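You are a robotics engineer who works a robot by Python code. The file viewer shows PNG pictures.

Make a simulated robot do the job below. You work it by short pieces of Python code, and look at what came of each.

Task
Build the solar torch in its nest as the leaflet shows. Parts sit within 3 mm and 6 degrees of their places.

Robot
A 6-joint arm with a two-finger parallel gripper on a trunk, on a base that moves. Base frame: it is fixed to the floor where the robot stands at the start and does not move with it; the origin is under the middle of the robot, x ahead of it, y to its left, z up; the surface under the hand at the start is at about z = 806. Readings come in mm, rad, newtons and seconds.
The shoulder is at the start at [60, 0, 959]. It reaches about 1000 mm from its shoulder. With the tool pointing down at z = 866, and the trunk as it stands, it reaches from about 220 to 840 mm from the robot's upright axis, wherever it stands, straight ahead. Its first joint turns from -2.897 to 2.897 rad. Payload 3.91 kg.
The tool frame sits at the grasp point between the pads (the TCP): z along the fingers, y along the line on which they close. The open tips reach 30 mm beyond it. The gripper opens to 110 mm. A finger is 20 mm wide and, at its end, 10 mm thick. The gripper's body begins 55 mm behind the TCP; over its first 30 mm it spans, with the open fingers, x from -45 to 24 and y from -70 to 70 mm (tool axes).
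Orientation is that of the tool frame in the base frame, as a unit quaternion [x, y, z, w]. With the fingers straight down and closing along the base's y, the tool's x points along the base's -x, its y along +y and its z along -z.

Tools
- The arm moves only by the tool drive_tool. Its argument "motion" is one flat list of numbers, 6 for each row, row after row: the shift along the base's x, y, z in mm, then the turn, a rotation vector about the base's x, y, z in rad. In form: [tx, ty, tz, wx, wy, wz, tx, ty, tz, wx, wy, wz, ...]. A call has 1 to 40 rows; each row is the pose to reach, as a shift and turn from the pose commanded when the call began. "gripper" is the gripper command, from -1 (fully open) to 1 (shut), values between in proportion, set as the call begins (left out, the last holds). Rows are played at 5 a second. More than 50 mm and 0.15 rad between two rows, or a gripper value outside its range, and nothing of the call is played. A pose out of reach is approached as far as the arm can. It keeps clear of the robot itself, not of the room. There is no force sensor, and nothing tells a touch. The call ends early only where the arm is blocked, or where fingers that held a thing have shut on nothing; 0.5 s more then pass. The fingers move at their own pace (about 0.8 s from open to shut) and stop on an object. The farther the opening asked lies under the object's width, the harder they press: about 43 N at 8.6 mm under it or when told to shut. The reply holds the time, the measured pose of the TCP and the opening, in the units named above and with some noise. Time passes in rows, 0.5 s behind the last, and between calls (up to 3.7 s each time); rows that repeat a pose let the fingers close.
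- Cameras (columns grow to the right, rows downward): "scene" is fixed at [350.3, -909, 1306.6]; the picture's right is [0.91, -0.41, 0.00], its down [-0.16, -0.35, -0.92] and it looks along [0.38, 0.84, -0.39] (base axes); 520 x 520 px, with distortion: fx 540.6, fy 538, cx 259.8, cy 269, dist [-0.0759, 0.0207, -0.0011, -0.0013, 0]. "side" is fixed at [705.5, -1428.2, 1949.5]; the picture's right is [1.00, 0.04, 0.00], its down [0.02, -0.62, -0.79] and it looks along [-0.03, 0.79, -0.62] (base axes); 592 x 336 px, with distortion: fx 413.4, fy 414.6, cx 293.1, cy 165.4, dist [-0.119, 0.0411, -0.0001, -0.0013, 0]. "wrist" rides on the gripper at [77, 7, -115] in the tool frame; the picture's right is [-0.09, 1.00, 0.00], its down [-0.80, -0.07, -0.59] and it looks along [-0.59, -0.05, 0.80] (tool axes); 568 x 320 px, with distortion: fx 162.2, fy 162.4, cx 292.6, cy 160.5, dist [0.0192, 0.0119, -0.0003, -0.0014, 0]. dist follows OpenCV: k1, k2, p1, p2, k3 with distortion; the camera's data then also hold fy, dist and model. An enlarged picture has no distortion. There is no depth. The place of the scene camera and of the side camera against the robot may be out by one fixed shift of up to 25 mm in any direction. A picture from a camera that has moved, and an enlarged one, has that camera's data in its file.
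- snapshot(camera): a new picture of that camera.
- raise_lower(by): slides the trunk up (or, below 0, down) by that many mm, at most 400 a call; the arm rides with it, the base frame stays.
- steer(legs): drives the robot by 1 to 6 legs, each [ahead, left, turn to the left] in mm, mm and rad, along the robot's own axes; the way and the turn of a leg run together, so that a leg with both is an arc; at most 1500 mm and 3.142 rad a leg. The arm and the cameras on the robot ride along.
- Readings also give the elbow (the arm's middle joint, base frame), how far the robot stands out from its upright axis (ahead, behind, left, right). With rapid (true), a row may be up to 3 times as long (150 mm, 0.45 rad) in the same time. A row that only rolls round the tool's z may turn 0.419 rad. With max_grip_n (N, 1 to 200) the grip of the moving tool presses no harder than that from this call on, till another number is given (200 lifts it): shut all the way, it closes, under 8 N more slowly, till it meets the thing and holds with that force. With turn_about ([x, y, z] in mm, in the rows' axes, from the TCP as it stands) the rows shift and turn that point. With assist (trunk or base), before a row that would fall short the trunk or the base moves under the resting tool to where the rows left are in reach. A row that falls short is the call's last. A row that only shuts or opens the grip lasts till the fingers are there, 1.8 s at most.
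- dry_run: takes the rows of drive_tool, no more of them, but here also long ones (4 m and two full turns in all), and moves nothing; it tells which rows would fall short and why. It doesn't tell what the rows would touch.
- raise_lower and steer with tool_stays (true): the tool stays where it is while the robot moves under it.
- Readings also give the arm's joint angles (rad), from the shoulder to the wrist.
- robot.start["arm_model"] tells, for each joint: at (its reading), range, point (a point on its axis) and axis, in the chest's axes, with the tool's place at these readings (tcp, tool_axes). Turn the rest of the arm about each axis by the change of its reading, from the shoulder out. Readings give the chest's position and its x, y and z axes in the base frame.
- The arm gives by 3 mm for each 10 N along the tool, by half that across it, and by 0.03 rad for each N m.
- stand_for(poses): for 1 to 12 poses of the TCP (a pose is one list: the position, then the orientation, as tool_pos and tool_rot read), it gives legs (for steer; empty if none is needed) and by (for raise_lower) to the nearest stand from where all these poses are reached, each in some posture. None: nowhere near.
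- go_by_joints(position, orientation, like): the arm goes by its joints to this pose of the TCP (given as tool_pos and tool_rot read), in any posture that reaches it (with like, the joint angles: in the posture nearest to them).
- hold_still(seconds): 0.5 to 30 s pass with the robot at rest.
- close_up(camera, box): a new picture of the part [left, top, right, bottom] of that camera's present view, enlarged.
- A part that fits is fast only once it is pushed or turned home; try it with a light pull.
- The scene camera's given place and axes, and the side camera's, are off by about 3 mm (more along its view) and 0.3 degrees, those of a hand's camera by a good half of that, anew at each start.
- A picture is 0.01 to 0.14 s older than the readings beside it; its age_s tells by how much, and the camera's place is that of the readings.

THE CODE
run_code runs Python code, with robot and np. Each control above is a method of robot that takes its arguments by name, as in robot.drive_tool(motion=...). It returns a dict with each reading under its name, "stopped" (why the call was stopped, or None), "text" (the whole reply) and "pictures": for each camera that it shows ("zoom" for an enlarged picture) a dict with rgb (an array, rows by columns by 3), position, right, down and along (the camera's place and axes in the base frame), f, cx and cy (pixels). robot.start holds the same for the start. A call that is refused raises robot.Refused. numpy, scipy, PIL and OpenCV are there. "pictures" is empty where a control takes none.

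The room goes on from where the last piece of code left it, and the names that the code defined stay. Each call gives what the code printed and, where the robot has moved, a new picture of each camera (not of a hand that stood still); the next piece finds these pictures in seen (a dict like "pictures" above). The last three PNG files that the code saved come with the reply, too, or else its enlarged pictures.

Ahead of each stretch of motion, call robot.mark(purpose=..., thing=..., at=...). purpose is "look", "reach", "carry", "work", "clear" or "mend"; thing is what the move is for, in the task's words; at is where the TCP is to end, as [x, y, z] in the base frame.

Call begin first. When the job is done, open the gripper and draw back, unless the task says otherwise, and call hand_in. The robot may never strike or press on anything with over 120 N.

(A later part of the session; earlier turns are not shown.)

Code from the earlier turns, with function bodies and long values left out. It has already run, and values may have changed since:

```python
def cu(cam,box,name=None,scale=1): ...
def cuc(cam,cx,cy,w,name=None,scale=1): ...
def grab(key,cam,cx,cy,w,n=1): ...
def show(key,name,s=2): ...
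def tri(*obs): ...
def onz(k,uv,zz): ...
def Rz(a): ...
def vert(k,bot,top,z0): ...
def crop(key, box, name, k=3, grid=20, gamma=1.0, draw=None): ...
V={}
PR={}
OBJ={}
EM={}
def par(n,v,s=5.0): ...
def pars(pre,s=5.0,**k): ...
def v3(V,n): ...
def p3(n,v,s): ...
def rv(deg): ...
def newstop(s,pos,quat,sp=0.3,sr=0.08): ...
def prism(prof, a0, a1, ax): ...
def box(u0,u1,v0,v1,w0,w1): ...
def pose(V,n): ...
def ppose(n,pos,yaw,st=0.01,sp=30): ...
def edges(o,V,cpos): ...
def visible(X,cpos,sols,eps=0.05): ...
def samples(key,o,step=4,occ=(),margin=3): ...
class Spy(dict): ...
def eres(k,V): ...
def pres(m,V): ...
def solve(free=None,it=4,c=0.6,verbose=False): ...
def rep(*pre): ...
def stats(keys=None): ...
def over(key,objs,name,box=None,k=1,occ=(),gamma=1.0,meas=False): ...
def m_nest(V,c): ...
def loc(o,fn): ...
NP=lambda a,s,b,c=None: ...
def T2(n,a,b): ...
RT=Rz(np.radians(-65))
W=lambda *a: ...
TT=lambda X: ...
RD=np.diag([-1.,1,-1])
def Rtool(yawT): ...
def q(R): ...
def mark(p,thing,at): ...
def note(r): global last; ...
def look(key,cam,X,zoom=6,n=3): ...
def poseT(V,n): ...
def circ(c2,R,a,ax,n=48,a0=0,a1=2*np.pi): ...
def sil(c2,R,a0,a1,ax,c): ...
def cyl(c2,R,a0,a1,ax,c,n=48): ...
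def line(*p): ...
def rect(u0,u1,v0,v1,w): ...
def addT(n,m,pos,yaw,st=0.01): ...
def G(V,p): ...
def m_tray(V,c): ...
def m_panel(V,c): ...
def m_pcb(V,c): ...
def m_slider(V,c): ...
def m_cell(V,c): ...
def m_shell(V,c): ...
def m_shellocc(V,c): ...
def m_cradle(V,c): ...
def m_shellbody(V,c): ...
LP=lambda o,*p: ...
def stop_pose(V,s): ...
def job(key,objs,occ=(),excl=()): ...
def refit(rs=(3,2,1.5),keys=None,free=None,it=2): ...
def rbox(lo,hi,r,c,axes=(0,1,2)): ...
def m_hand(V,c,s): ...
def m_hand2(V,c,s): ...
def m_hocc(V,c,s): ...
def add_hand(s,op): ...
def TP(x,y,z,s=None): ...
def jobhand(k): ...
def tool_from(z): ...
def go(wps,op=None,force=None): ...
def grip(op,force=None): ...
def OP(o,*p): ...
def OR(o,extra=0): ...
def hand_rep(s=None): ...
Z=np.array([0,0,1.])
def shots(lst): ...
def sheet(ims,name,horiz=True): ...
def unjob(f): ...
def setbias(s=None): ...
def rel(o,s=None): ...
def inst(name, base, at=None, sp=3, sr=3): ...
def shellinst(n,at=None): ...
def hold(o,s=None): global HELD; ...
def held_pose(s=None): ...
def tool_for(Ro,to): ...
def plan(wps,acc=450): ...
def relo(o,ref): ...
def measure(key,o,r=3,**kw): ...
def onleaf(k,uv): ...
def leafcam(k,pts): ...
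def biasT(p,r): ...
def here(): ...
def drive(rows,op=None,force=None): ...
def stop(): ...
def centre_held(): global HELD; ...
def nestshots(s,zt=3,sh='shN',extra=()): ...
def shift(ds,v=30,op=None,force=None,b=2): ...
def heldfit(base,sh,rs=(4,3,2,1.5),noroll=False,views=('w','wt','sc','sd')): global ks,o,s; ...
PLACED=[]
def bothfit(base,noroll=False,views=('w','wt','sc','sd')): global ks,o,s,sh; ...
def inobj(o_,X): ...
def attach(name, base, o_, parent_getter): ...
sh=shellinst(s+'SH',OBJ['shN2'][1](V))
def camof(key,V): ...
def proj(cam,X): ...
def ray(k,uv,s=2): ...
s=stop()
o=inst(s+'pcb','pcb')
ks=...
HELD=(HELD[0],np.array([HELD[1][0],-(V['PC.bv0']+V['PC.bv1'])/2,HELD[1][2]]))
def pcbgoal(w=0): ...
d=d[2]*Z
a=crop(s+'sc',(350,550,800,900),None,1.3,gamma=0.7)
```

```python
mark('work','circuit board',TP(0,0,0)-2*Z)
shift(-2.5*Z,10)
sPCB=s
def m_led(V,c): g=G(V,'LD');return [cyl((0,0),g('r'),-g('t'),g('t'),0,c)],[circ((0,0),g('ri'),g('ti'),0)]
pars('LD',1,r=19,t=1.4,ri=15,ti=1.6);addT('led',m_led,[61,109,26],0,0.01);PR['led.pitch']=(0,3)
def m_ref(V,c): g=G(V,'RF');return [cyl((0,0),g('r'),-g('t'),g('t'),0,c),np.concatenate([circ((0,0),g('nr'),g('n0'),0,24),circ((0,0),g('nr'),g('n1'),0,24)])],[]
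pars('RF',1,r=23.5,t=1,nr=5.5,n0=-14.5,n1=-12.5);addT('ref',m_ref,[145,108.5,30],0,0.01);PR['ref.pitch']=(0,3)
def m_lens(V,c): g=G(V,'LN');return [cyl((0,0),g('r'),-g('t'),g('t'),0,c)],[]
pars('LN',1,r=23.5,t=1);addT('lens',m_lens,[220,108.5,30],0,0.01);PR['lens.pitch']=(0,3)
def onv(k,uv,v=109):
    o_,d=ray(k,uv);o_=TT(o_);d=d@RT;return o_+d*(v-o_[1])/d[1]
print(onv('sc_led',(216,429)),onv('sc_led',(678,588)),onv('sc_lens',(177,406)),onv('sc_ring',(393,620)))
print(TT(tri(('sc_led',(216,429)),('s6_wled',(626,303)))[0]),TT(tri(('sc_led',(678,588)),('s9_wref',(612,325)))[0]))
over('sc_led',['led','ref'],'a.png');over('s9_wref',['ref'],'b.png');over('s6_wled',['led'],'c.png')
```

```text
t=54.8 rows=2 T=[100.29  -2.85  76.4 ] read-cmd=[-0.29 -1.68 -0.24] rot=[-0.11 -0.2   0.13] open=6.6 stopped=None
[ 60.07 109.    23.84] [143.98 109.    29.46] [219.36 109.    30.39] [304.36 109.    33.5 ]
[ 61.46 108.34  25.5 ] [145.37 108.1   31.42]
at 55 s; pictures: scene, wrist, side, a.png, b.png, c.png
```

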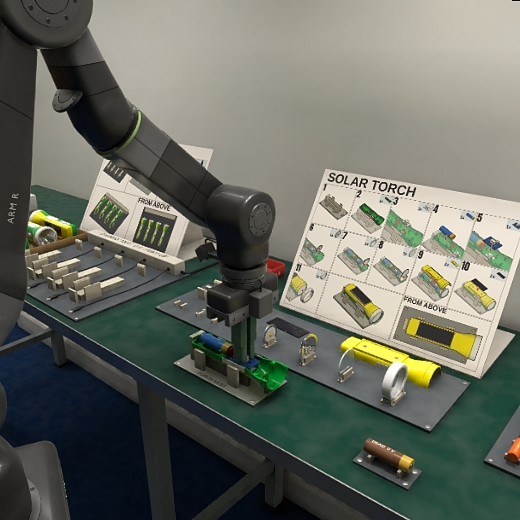

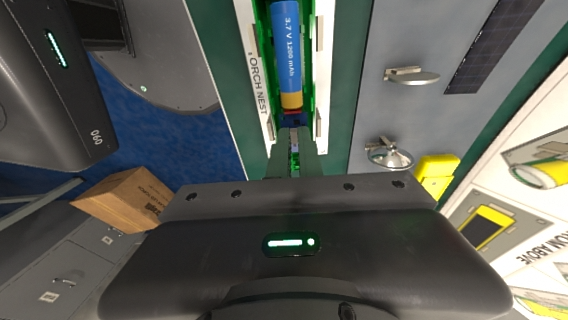

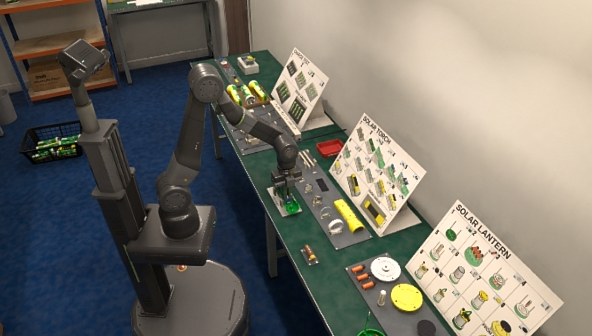

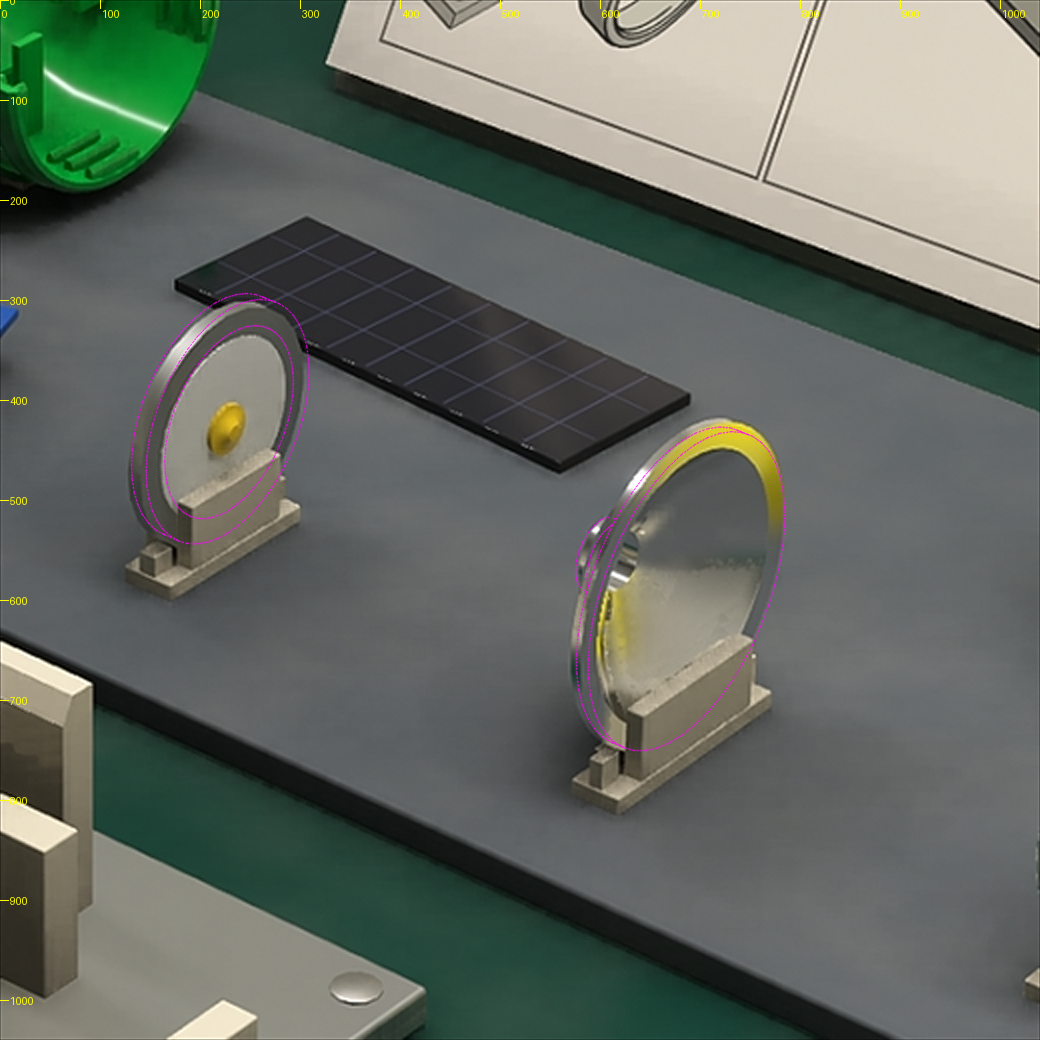

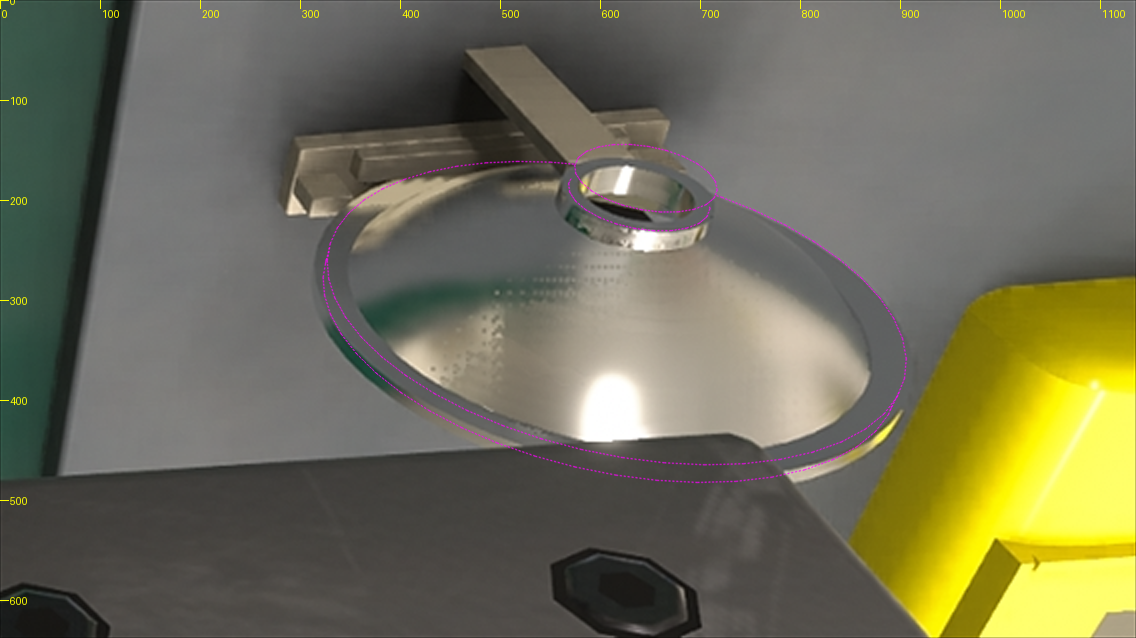

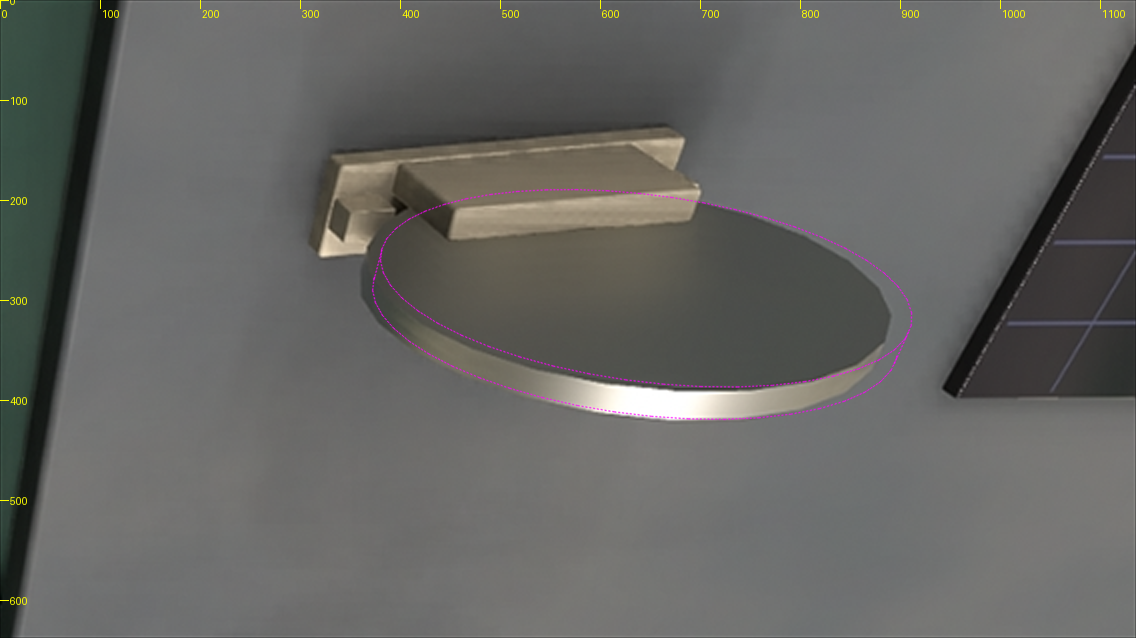

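```python
def mk_holder(n):
    def m(V,c):
        g=G(V,n.upper());return [box(-g('b'),g('b'),-g('bv'),g('bv'),0,g('bh')),box(g('f0'),g('f1'),-g('pv'),g('pv'),g('bh'),g('ph')),box(-g('f1'),-g('f0'),-g('pv'),g('pv'),g('bh'),g('qh'))],[]
    return m
zt=V['tray.z']
for n,x,kw in[('hled',61.4,dict(b=5.2,bv=16,f0=1.8,f1=4.8,pv=11,ph=13.5,qh=13.5)),('href',145.5,dict(b=4.8,bv=19,f0=1.4,f1=4.4,pv=14.3,ph=13.5,qh=5.5)),('hlens',220.5,dict(b=4.8,bv=19,f0=1.4,f1=4.4,pv=14.3,ph=13.5,qh=13.5))]:
    pars(n.upper(),1,bh=2.7,**kw);addT(n,mk_holder(n),[x,108.5,zt],-0.1);PR[n+'.z']=(zt,0.3);PR[n+'.yaw']=(-0.1,0.2)
for n,p in[('led',(61.3,108.5,24.9)),('ref',(145.5,108.4,30.6)),('lens',(220.5,108.3,31))]: p3(n,p,3)
V['LD.r']=18.6;V['LD.ri']=14.3;V['RF.r']=24;V['LN.r']=24;V['RF.n0']=-13.5;V['RF.n1']=-11.5;V['RF.nr']=6
for k in('sc_led','sd_nest','w1_led','s6_wled','s9_wled'): job(k,['led','hled'],['led','hled'])
for k in('sc_led','sd_nest'): job(k,['ref','href'],['ref','href'])
job('s9_wref',['ref','href'],['ref','href'],excl=[(0,432,770,640)]);job('w1_led',['ref'],['href','hbig_s1'])
for k in('sc_lens','sd_top'): job(k,['lens','hlens'],['hlens'])
dk=['led','ref','lens','hled','href','hlens'];fr=[d+'.' for d in dk]+['LD','RF','LN','HL','HR']
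refit((4,3,2,2,1.5,1.5),keys=dk,free=fr);rep(*fr);stats([k for k in EM if k[1] in dk])
over('sc_led',dk,'a.png',(80,260,830,840),1.6,occ=dk);over('s9_wref',['ref','href'],'b.png',occ=dk);over('sc_lens',['lens','hlens'],'c.png',(30,210,330,670),2.4,occ=['hlens'])
```

```text
led. x=60.95(0.01) y=107.96(0.01) z=25.46(0.02) yaw=-0.13(0.02) roll=-0.00(0.01) pitch=1.59(0.02)
ref. x=145.36(0.01) y=108.32(0.01) z=30.39(0.02) yaw=0.98(0.03) roll=0.00(0.01) pitch=0.37(0.05)
lens. x=219.67(0.05) y=108.97(0.08) z=30.38(0.08) yaw=0.25(0.07) roll=-0.00(0.01) pitch=-0.04(0.09)
hled. x=60.62(0.02) y=107.90(0.02) z=3.48(0.05) yaw=-0.12(0.05) roll=-0.00(0.01) pitch=-0.00(0.01)
href. x=145.14(0.02) y=108.25(0.04) z=3.40(0.06) yaw=-0.04(0.08) roll=-0.00(0.01) pitch=0.00(0.01)
hlens. x=220.18(0.08) y=108.52(0.11) z=2.98(0.11) yaw=-0.09(0.12) roll=-0.00(0.01) pitch=-0.00(0.01)
LD .r=18.92(0.01) .t=1.23(0.00) .ri=14.55(0.02) .ti=1.31(0.03)
RF .r=24.02(0.02) .t=0.66(0.02) .nr=5.92(0.02) .n0=-13.40(0.02) .n1=-11.34(0.03)
LN .r=23.98(0.03) .t=1.04(0.01)
HL ED.bh=2.74(0.05) ED.b=4.59(0.03) ED.bv=15.37(0.02) ED.f0=1.82(0.03) ED.f1=4.67(0.02) ED.pv=10.45(0.02) ED.ph=11.43(0.08) ED.qh=13.89(0.05) ENS.bh=2.63(0.08) ENS.b=5.01(0.06) ENS.bv=18.64(0.06) ENS.f0=1.09(0.04) ENS.f1=4.03(0.04) ENS.pv=14.09(0.06) ENS.ph=14.41(0.09) ENS.qh=12.22(0.10)
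HR EF.bh=2.49(0.06) EF.b=4.24(0.04) EF.bv=18.90(0.05) EF.f0=1.50(0.04) EF.f1=4.34(0.03) EF.pv=14.57(0.04) EF.ph=11.41(0.09) EF.qh=5.53(0.07)
('sc_led', 'led') 99 med 0.17; ('sc_led', 'hled') 96 med 0.25; ('sd_nest', 'led') 94 med 0.32; ('sd_nest', 'hled') 45 med 0.36; ('w1_led', 'led') 60 med 0.08; ('w1_led', 'hled') 76 med 0.28; ('s6_wled', 'led') 166 med 0.11; ('s6_wled', 'hled') 244 med 0.34; ('s9_wled', 'led') 199 med 0.12; ('s9_wled', 'hled') 278 med 0.37; ('sc_led', 'ref') 81 med 0.27; ('sc_led', 'href') 68 med 0.24; ('sd_nest', 'ref') 41 med 0.48; ('sd_nest', 'href') 40 med 0.49; ('s9_wref', 'ref') 155 med 0.32; ('s9_wref', 'href') 152 med 0.31; ('w1_led', 'ref') 61 med 0.22; ('sc_lens', 'lens') 102 med 0.13; ('sc_lens', 'hlens') 147 med 0.32; ('sd_top', 'lens') 59 med 0.36; ('sd_top', 'hlens') 84 med 0.22;
at 55 s; pictures: a.png, b.png, c.png
```

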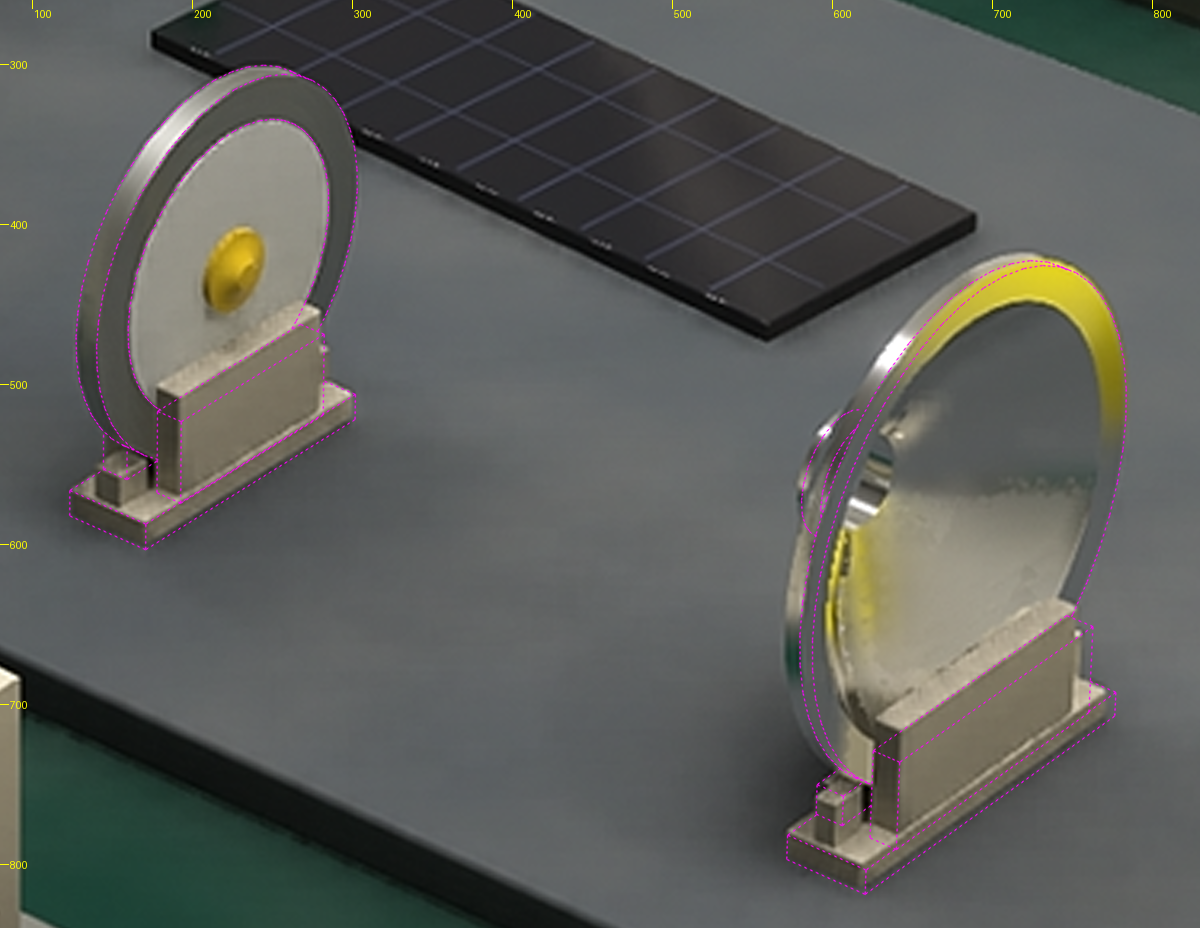

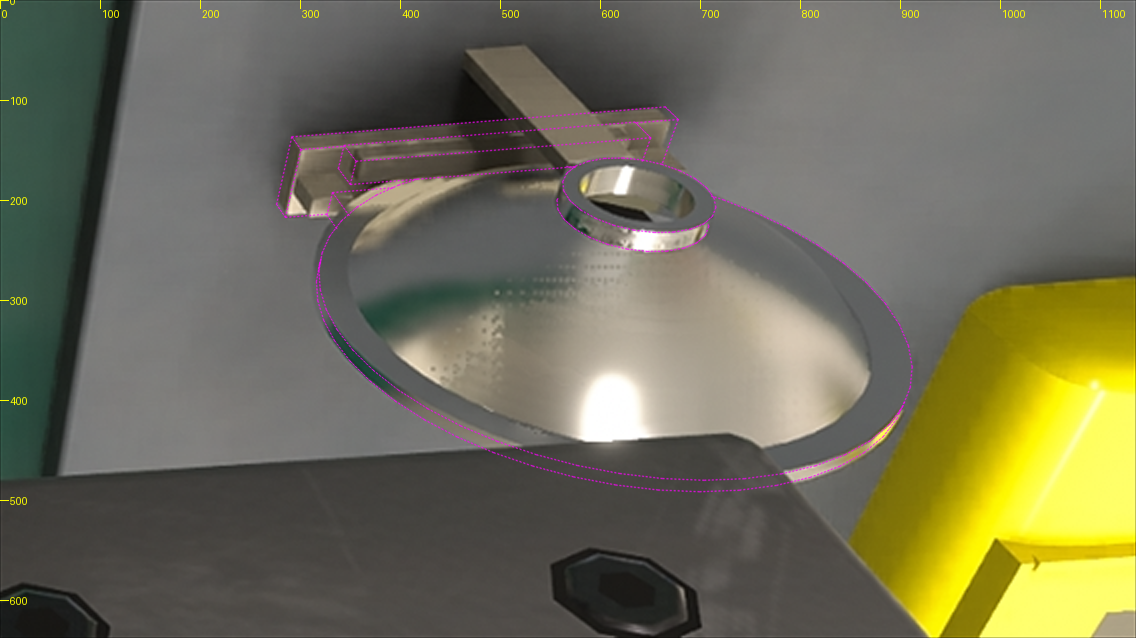

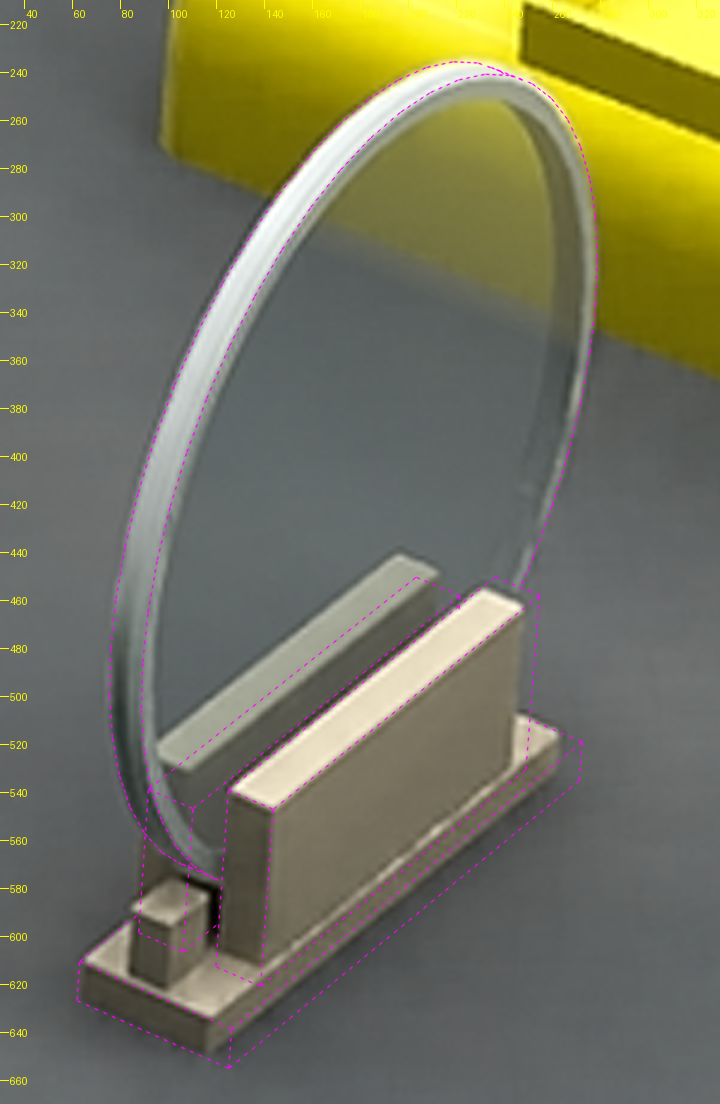

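```python
for n,x,kw in[('hled',60.6,dict(b=4.65,bv=15.4,f0=1.65,f1=4.65,pv=10.45,ph=14,qh=14)),('href',145,dict(b=4.4,bv=18.2,f0=1.4,f1=4.4,pv=13.2,ph=14,qh=5.5)),('hlens',219.8,dict(b=4.4,bv=18.2,f0=1.4,f1=4.4,pv=13.2,ph=14,qh=14))]:
    pars(n.upper(),0.3,bh=3,**kw);p3(n,[x,108.2,zt],1);PR[n+'.z']=(zt,0.2)
par('RF.t',1,0.03);par('ref.yaw',-0.1,0.3);V['ref.y']=108.1;V['ref.x']=145.1
refit((3,2,2,1.5,1.5),keys=dk,free=fr);rep(*fr);stats([k for k in EM if k[1] in dk])
over('sc_led',dk,'a.png',(80,260,830,840),1.6,occ=dk)
crop('w1_shell',(190,310,470,570),'b.png',4,gamma=0.7);crop('s7_sb',(570,460,1010,840),'c.png',2.7,gamma=0.7)
```

```text
led. x=60.95(0.01) y=107.96(0.01) z=25.46(0.02) yaw=-0.13(0.02) roll=-0.00(0.01) pitch=1.59(0.02)
ref. x=144.84(0.01) y=107.80(0.01) z=30.76(0.02) yaw=-0.13(0.03) roll=-0.00(0.01) pitch=-0.07(0.04)
lens. x=219.69(0.05) y=108.94(0.08) z=30.41(0.08) yaw=0.23(0.07) roll=-0.00(0.01) pitch=-0.06(0.09)
hled. x=60.48(0.01) y=107.95(0.02) z=3.51(0.04) yaw=-0.08(0.04) roll=0.00(0.01) pitch=-0.00(0.01)
href. x=144.82(0.02) y=107.75(0.03) z=3.55(0.05) yaw=-0.05(0.07) roll=0.00(0.01) pitch=-0.00(0.01)
hlens. x=219.71(0.06) y=108.20(0.09) z=3.19(0.09) yaw=-0.13(0.09) roll=0.00(0.01) pitch=0.00(0.01)
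LD .r=18.92(0.01) .t=1.23(0.00) .ri=14.55(0.02) .ti=1.30(0.03)
RF .r=24.26(0.01) .t=0.86(0.01) .nr=5.99(0.01) .n0=-13.10(0.02) .n1=-11.05(0.03)
LN .r=23.97(0.03) .t=1.04(0.01)
HL ED.bh=2.64(0.04) ED.b=4.45(0.01) ED.bv=15.38(0.02) ED.f0=1.66(0.02) ED.f1=4.52(0.02) ED.pv=10.40(0.01) ED.ph=13.85(0.06) ED.qh=13.84(0.05) ENS.bh=2.58(0.07) ENS.b=4.20(0.04) ENS.bv=18.56(0.06) ENS.f0=1.33(0.03) ENS.f1=4.25(0.03) ENS.pv=13.26(0.04) ENS.ph=13.89(0.07) ENS.qh=13.94(0.07)
HR EF.bh=2.63(0.05) EF.b=4.01(0.03) EF.bv=18.55(0.03) EF.f0=1.18(0.04) EF.f1=4.21(0.03) EF.pv=13.28(0.02) EF.ph=13.90(0.07) EF.qh=5.11(0.06)
('sc_led', 'led') 96 med 0.17; ('sc_led', 'hled') 129 med 0.32; ('sd_nest', 'led') 91 med 0.31; ('sd_nest', 'hled') 45 med 0.36; ('w1_led', 'led') 60 med 0.08; ('w1_led', 'hled') 76 med 0.26; ('s6_wled', 'led') 166 med 0.11; ('s6_wled', 'hled') 223 med 0.24; ('s9_wled', 'led') 199 med 0.12; ('s9_wled', 'hled') 263 med 0.32; ('sc_led', 'ref') 113 med 0.16; ('sc_led', 'href') 136 med 0.34; ('sd_nest', 'ref') 53 med 0.33; ('sd_nest', 'href') 53 med 0.27; ('s9_wref', 'ref') 183 med 0.15; ('s9_wref', 'href') 157 med 0.22; ('w1_led', 'ref') 60 med 0.34; ('sc_lens', 'lens') 103 med 0.12; ('sc_lens', 'hlens') 209 med 0.20; ('sd_top', 'lens') 60 med 0.38; ('sd_top', 'hlens') 94 med 0.25;
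at 55 s; pictures: a.png, b.png, c.png
```

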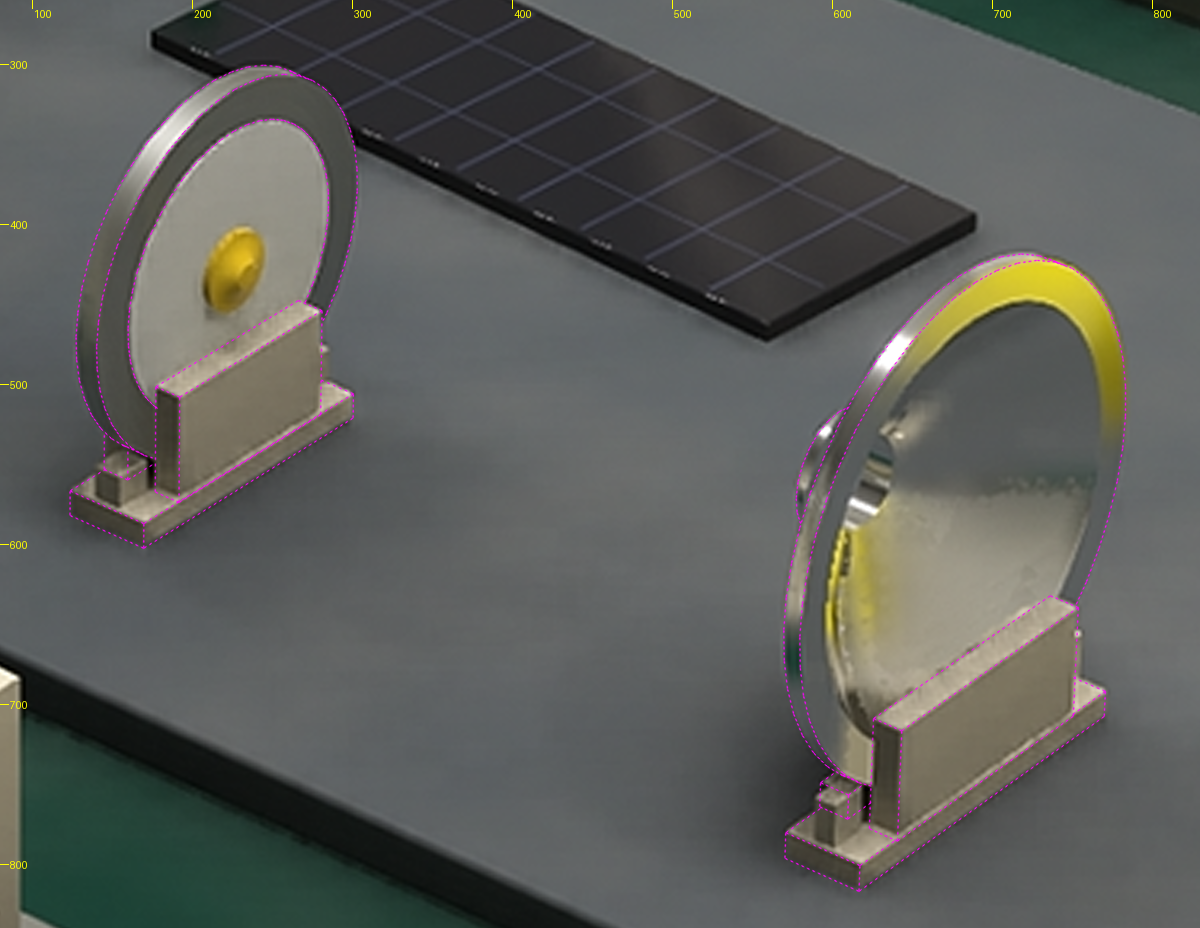

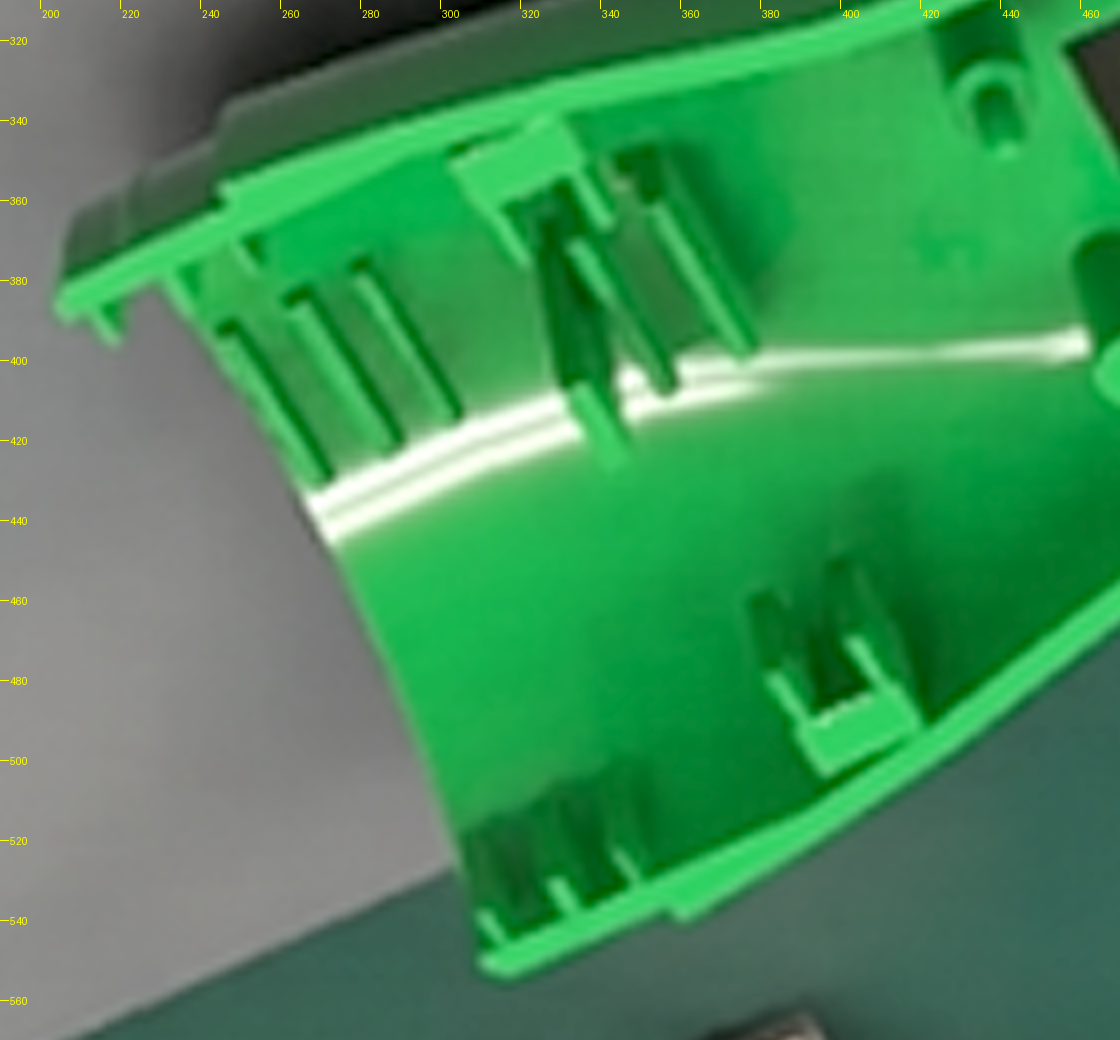

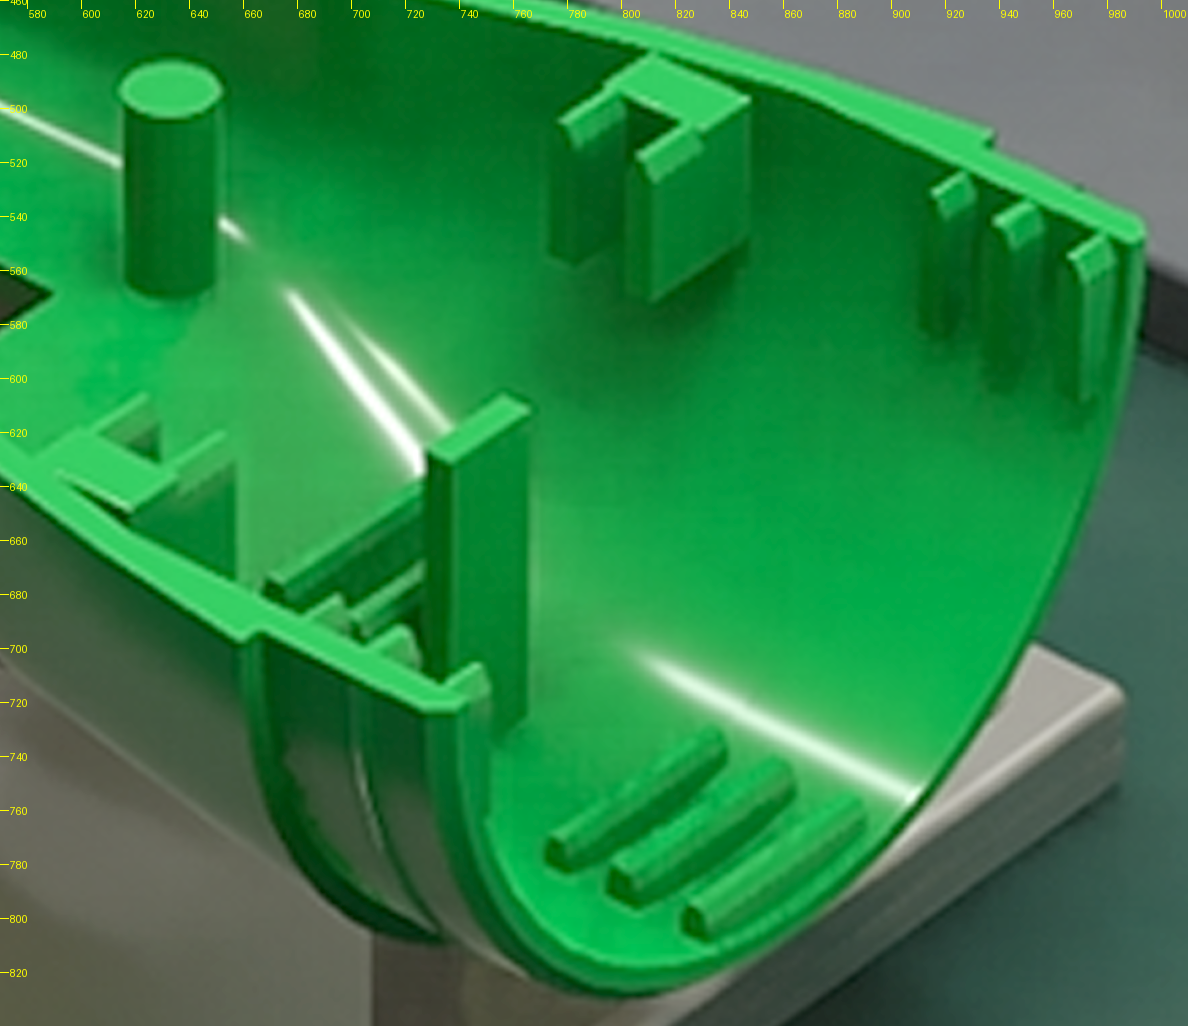

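```python
def tri_obj(*obs):
    A=np.zeros((3,3));b=np.zeros(3);rs=[]
    for k,ob,uv in obs:
        o_,d=ray(k,uv);R,t=OBJ[ob][1](V);o_=R.T@(o_-t);d=R.T@d;M=np.eye(3)-np.outer(d,d);A+=M;b+=M@o_;rs.append((o_,M))
    X=np.linalg.solve(A,b);return X,round(float(np.linalg.norm(rs[0][1]@(X-rs[0][0]))),2)
wb=lambda p:(190+p[0]/4,310+p[1]/4);sb=lambda p:(570+p[0]/2.7,460+p[1]/2.7)
for n,a,b in[('forkF0',(851,638),(560,120)),('forkF1',(772,673),(641,152)),('forkN0',(610,226),(143,396)),('forkN1',(527,262),(220,432)),('forkF corner',(918,725),(652,53)),('forkF corner',(826,777),(750,99)),
('ribF0',(620,850),(934,192)),('ribF1',(557,878),(998,219)),('ribF2',(482,912),(1070,253)),('ribN0',(258,268),(332,596)),('ribN1',(190,306),(402,627)),('ribN2',(117,343),(476,664)),
('ribB0',(357,277),(553,838)),('ribB1',(297,308),(616,873)),('ribB2',(223,340),(692,906)),('post',(598,427),(477,428))]:
    print(n,*tri_obj(('w1_shell','shell',wb(a)),('s7_sb','shN',sb(b))))
rep('SH.L','SH.R')
```

```text
forkF0 [140.72  14.99   0.27] 0.01
forkF1 [145.54  15.11   0.28] 0.15
forkN0 [140.54 -15.59  -0.08] 0.1
forkN1 [145.36 -15.73   0.  ] 0.01
forkF corner [140.11  22.61  -0.  ] 0.15
forkF corner [145.98  23.21  -0.29] 0.08
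ribF0 [158.14  22.04  -0.04] 0.1
ribF1 [162.05  22.     0.07] 0.15
ribF2 [166.67  21.77   0.3 ] 0.07
ribN0 [157.93 -22.48  -0.13] 0.03
ribN1 [162.11 -22.33  -0.01] 0.03
ribN2 [166.55 -22.26  -0.04] 0.09
ribB0 [158.33  -6.43 -21.77] 0.13
ribB1 [162.2   -6.29 -21.96] 0.25
ribB2 [166.83  -6.47 -21.72] 0.1
post [148.04  -0.05  -6.59] 0.03
SH.L =168.14(0.12)
SH.R =26.83(0.03)
at 55 s; pictures: none, as the robot has not moved
```

```python
OBJ['pcbG']=(m_pcb,lambda V:(OBJ[sh][1](V)[0],pcbgoal()));attach('pcbP','pcb','pcbG',None)
mark('clear','circuit board',here()[0])
grip(16)
biasT([-1.2,-0.8,-1.1],[-0.15,-0.1,0.0]);pc,Rc=here()
g=OP('hled',0,0,0);g[2]=OP('led',0,0,0)[2]+10+30;Rg=OR('hled',90)
mark('reach','LED disc',g)
go([(pc+12*Z,Rc,70,3),(pc+45*Z,Rz(0.12)@Rc,160,25),(g+45*Z,Rz(-0.1)@Rg,235,25),(g+16*Z,Rg,110,5),(g,Rg,35,0)])
def discfit(d,h):
    global s,ks
    s=stop()
    ks=shots([('w','wrist',OP(d,0,0,0),4.5),('sc','scene',TP(0,0,18),5.5),('wn','wrist',OP('nest',min(140,V[d+'.x']+10),40,20),2.6),('wp','wrist',OP('panel',0,0,0),4)])
    job(s+'w',[d,h],['hbig_'+s,d,h] if d!='lens' else ['hbig_'+s,h]);job(s+'wn',['nest','tray'],['hbig_'+s,sh+'body']+PLACED);job(s+'wp',['panel'],['hbig_'+s,d]);jobhand(s+'sc')
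    refit((8,5,3,2,1.5),keys=ks,free=[s]);hand_rep();stats([k for k in EM if k[0] in ks]);rel(d);rel(h)
    over(s+'w',[d,h,'hand_'+s],'a.png',occ=['hocc_'+s,d,h]);over(s+'sc',[d,'hand_'+s,'hand2_'+s],'b.png',occ=['hocc_'+s]);over(s+'wn',['nest','tray'],'c.png',occ=['hbig_'+s,sh+'body'])
discfit('led','hled')
```

```text
t=55.7 rows=1 T=[98.61 -1.73 75.8 ] read-cmd=[-1.98 -0.56 -0.84] rot=[-0.17 -0.1   0.13] open=15.7 stopped=None
t=59.8 rows=19 T=[ 60.77 109.26  66.3 ] read-cmd=[-0.91  0.51 -0.26] rot=[ 0.1  -0.04  0.04] open=15.7 stopped=None
s23_ TCP T [ 60.   108.32  65.57] fit-read [-0.58 -0.35 -1.01] [-0.05  0.02 -0.05] fit-cmd [-1.68 -0.43 -0.99] [ 0.11 -0.13 -0.  ] op 17.35
('s23_w', 'led') 98 med 0.14; ('s23_w', 'hled') 155 med 0.39; ('s23_wn', 'nest') 376 med 0.20; ('s23_wn', 'tray') 283 med 0.39; ('s23_wp', 'panel') 51 med 0.12; ('s23_sc', 'hand_s23_') 86 med 0.40; ('s23_sc', 'hand2_s23_') 132 med 0.27; 
tips in led frame [-1.22  0.49 10.08] roll,pitch,yaw [ 0.26 -1.62 90.05]
tips in hled frame [-0.47  0.5  32.06] roll,pitch,yaw [ 0.26 -0.03 90.  ]
at 60 s; pictures: scene, wrist, side, a.png, b.png, c.png
```

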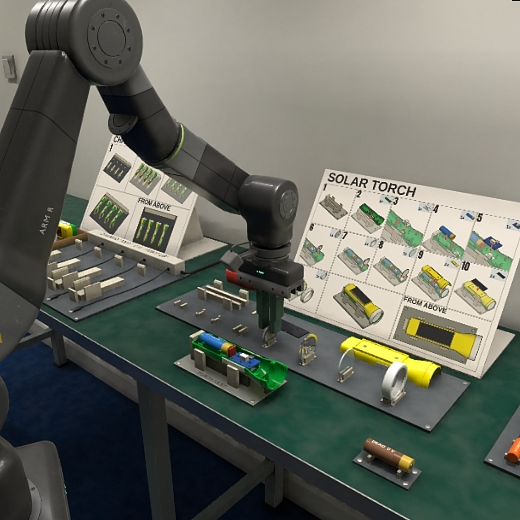

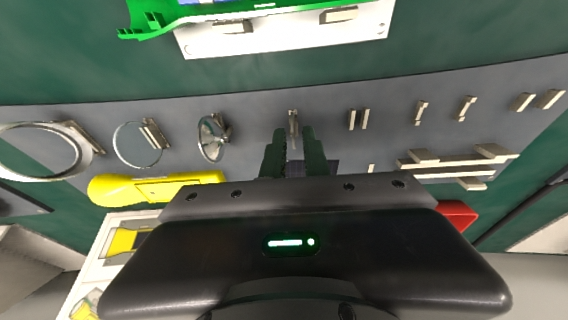

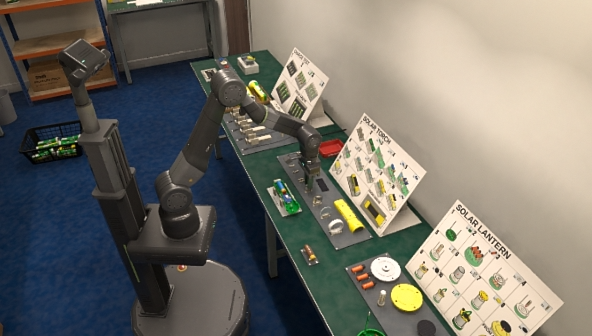

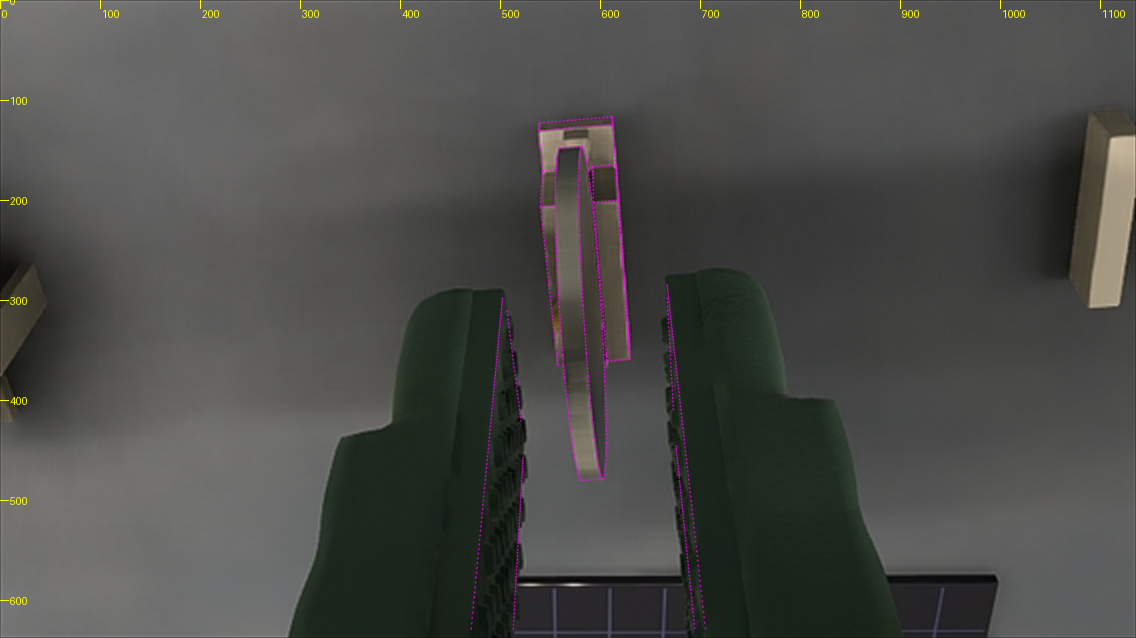

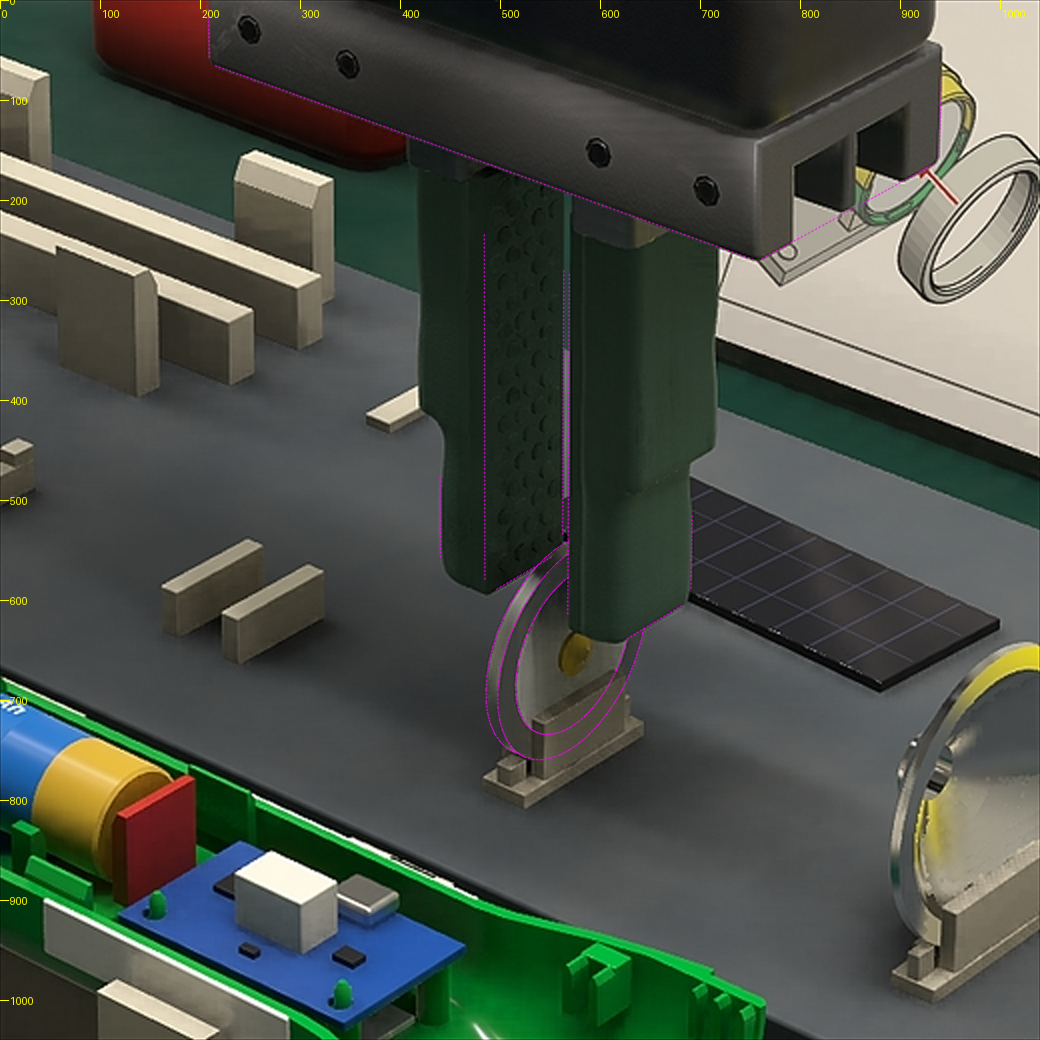

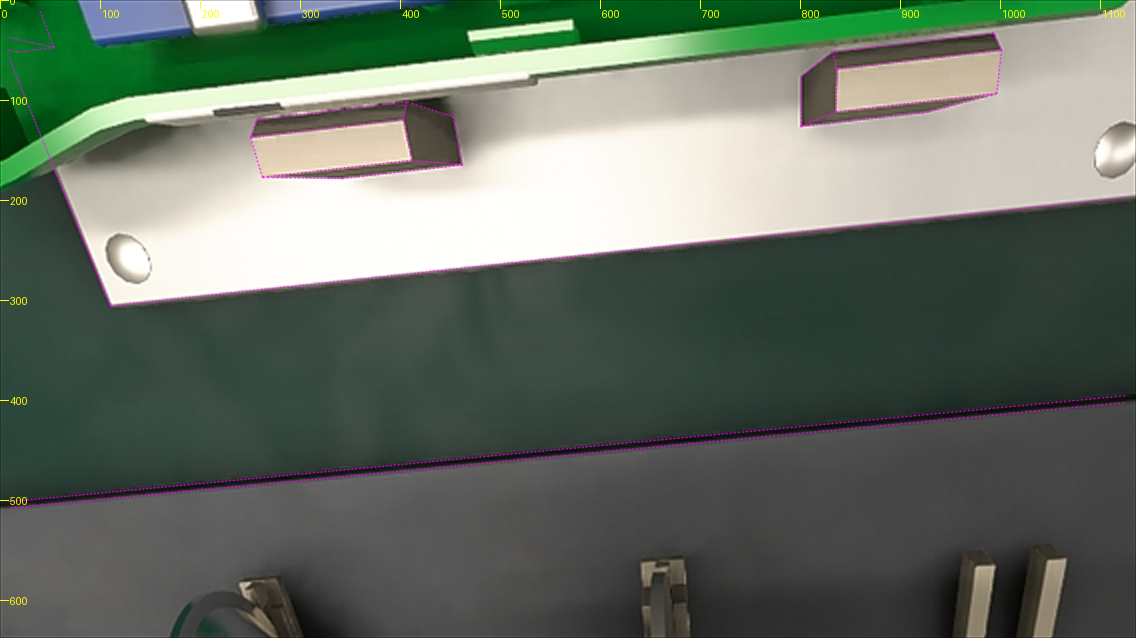

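```python
shots([('wref','wrist',OP('ref',0,0,0),5.5),('wlens','wrist',OP('lens',0,0,0),5.5),('wring','wrist',W(304,108,36),4.3),('wtop','wrist',W(255,190,15),3.5)])
def hold_disc(d):
    global HELD
    hold(d);t=HELD[1].copy();t[1]=0;HELD=((Rz(np.pi/2)@RD).T,t)
hold_disc('led')
grip(0,30)
print(last['opening'])
biasT([-1.2,-0.6,-1.0],[-0.05,-0.1,0])
Rs,ts=OBJ[sh][1](V);p,R=tool_for(Rs,OP(sh,143.05,0,0));pc,Rc=here()
mark('carry','LED disc',p)
go([(pc+16*Z,Rc,45,2),(pc+66*Z,Rc,120,25),(p+46*Z,R,160,20),(p+24*Z,R,60,3),(p+15*Z,R,22,0)])
def m_head(V,c):
    g=G(V,'HD');S=[];L=[]
    for k in(-1,1):
        S.append(box(g('f0'),g('f1'),k*g('fv0'),k*g('fv1'),-7,g('fw')))
        L+=[line((159.5,k*V['SH.R'],0),(166.5,k*V['SH.R'],0)),line((g('st'),k*(V['SH.R']+0.2),0),(g('st'),k*(g('R2')-0.2),0))]
    S.append(box(g('p0'),g('p1'),-g('pv'),g('pv'),-18,g('pw')));return S,L
pars('HD',0.5,f0=139.9,f1=146.2,fv0=19.5,fv1=23,fw=0,st=158,R2=28.2,p0=147,p1=149,pv=3,pw=-6.6)
def headfit(base,newshell=False):
    global s,o,ks,sh
    s=stop();o=inst(s+base,base,held_pose())
    if newshell: sh=shellinst(s+'SH',OBJ[sh][1](V))
    ks=shots([('w','wrist',OP(sh,150,0,8),4),('wt','wrist',OP(sh,80,0,0),2.6),('sc','scene',TP(0,0,20),5.3),('sb','scene',OP(sh,118,0,0),6),('sd','side',OP(sh,110,0,0),6)])
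    job(s+'wt',['nest'],['hbig_'+s,sh+'body',o]+PLACED);jobhand(s+'sc')
    for k in('wt','w','sb'): job(s+k,[sh],['hbig_'+s,sh+'occ','nest',o]+PLACED)
    refit((8,5,3),keys=ks,free=[s]);inst(o,base,held_pose(),sp=1,sr=0.5);PR[o+'.roll']=(V[o+'.roll'],0.01)
    for k in('w','sc','sd'): job(s+k,[o],['hbig_'+s]+PLACED)
    refit((3,2,1.5),keys=ks,free=[s])
    hand_rep();stats([k for k in EM if k[0] in ks]);rel(o);relo(o,sh);rel(sh);relo(sh,'nest')
    over(s+'w',[o],'a.png',(300,0,900,640),1.7,occ=['hocc_'+s],gamma=0.7);over(s+'sb',[o],'b.png',(480,250,1040,880),1.7,occ=['hocc_'+s],gamma=0.7)
headfit('led',True)
```

```text
t=61.5 rows=1 T=[ 61.   109.04  66.5 ] read-cmd=[-0.68  0.29 -0.06] rot=[-0.01 -0.01  0.04] open=1.0 stopped=None
1.0
t=64.5 rows=14 T=[141.44  -0.74  98.5 ] read-cmd=[-0.52  0.23 -1.21] rot=[ 0.13  0.   -0.13] open=1.0 stopped=None
s24_ TCP T [141.03  -1.63  98.43] fit-read [-1.32 -1.04 -1.14] [ 0.02 -0.1  -0.01] fit-cmd [-0.93 -0.66 -1.28] [ 0.05  0.02 -0.23] op 2.81
('s24_wt', 'nest') 439 med 0.13; ('s24_sc', 'hand_s24_') 85 med 0.17; ('s24_sc', 'hand2_s24_') 135 med 0.18; ('s24_wt', 's24_SH') 389 med 0.16; ('s24_w', 's24_SH') 295 med 0.28; ('s24_sb', 's24_SH') 381 med 0.12; ('s24_w', 's24_led') 39 med 0.13; ('s24_sc', 's24_led') 76 med 0.13; ('s24_sd', 's24_led') 75 med 0.24; 
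tips in s24_led frame [-0.03  0.32 10.39] roll,pitch,yaw [ 0.   -0.36 89.76]
s24_led in s24_SH [143.18  -0.12  14.43] roll,pitch,yaw [ 0.26  0.5  -0.13]
tips in s24_SH frame [143.24   0.15  24.82] roll,pitch,yaw [ 0.26  0.14 89.63]
s24_SH in nest [-0.02  0.51 40.04] roll,pitch,yaw [-0.21 -0.03 -0.18]
at 65 s; pictures: scene, wrist, side, a.png, b.png
```

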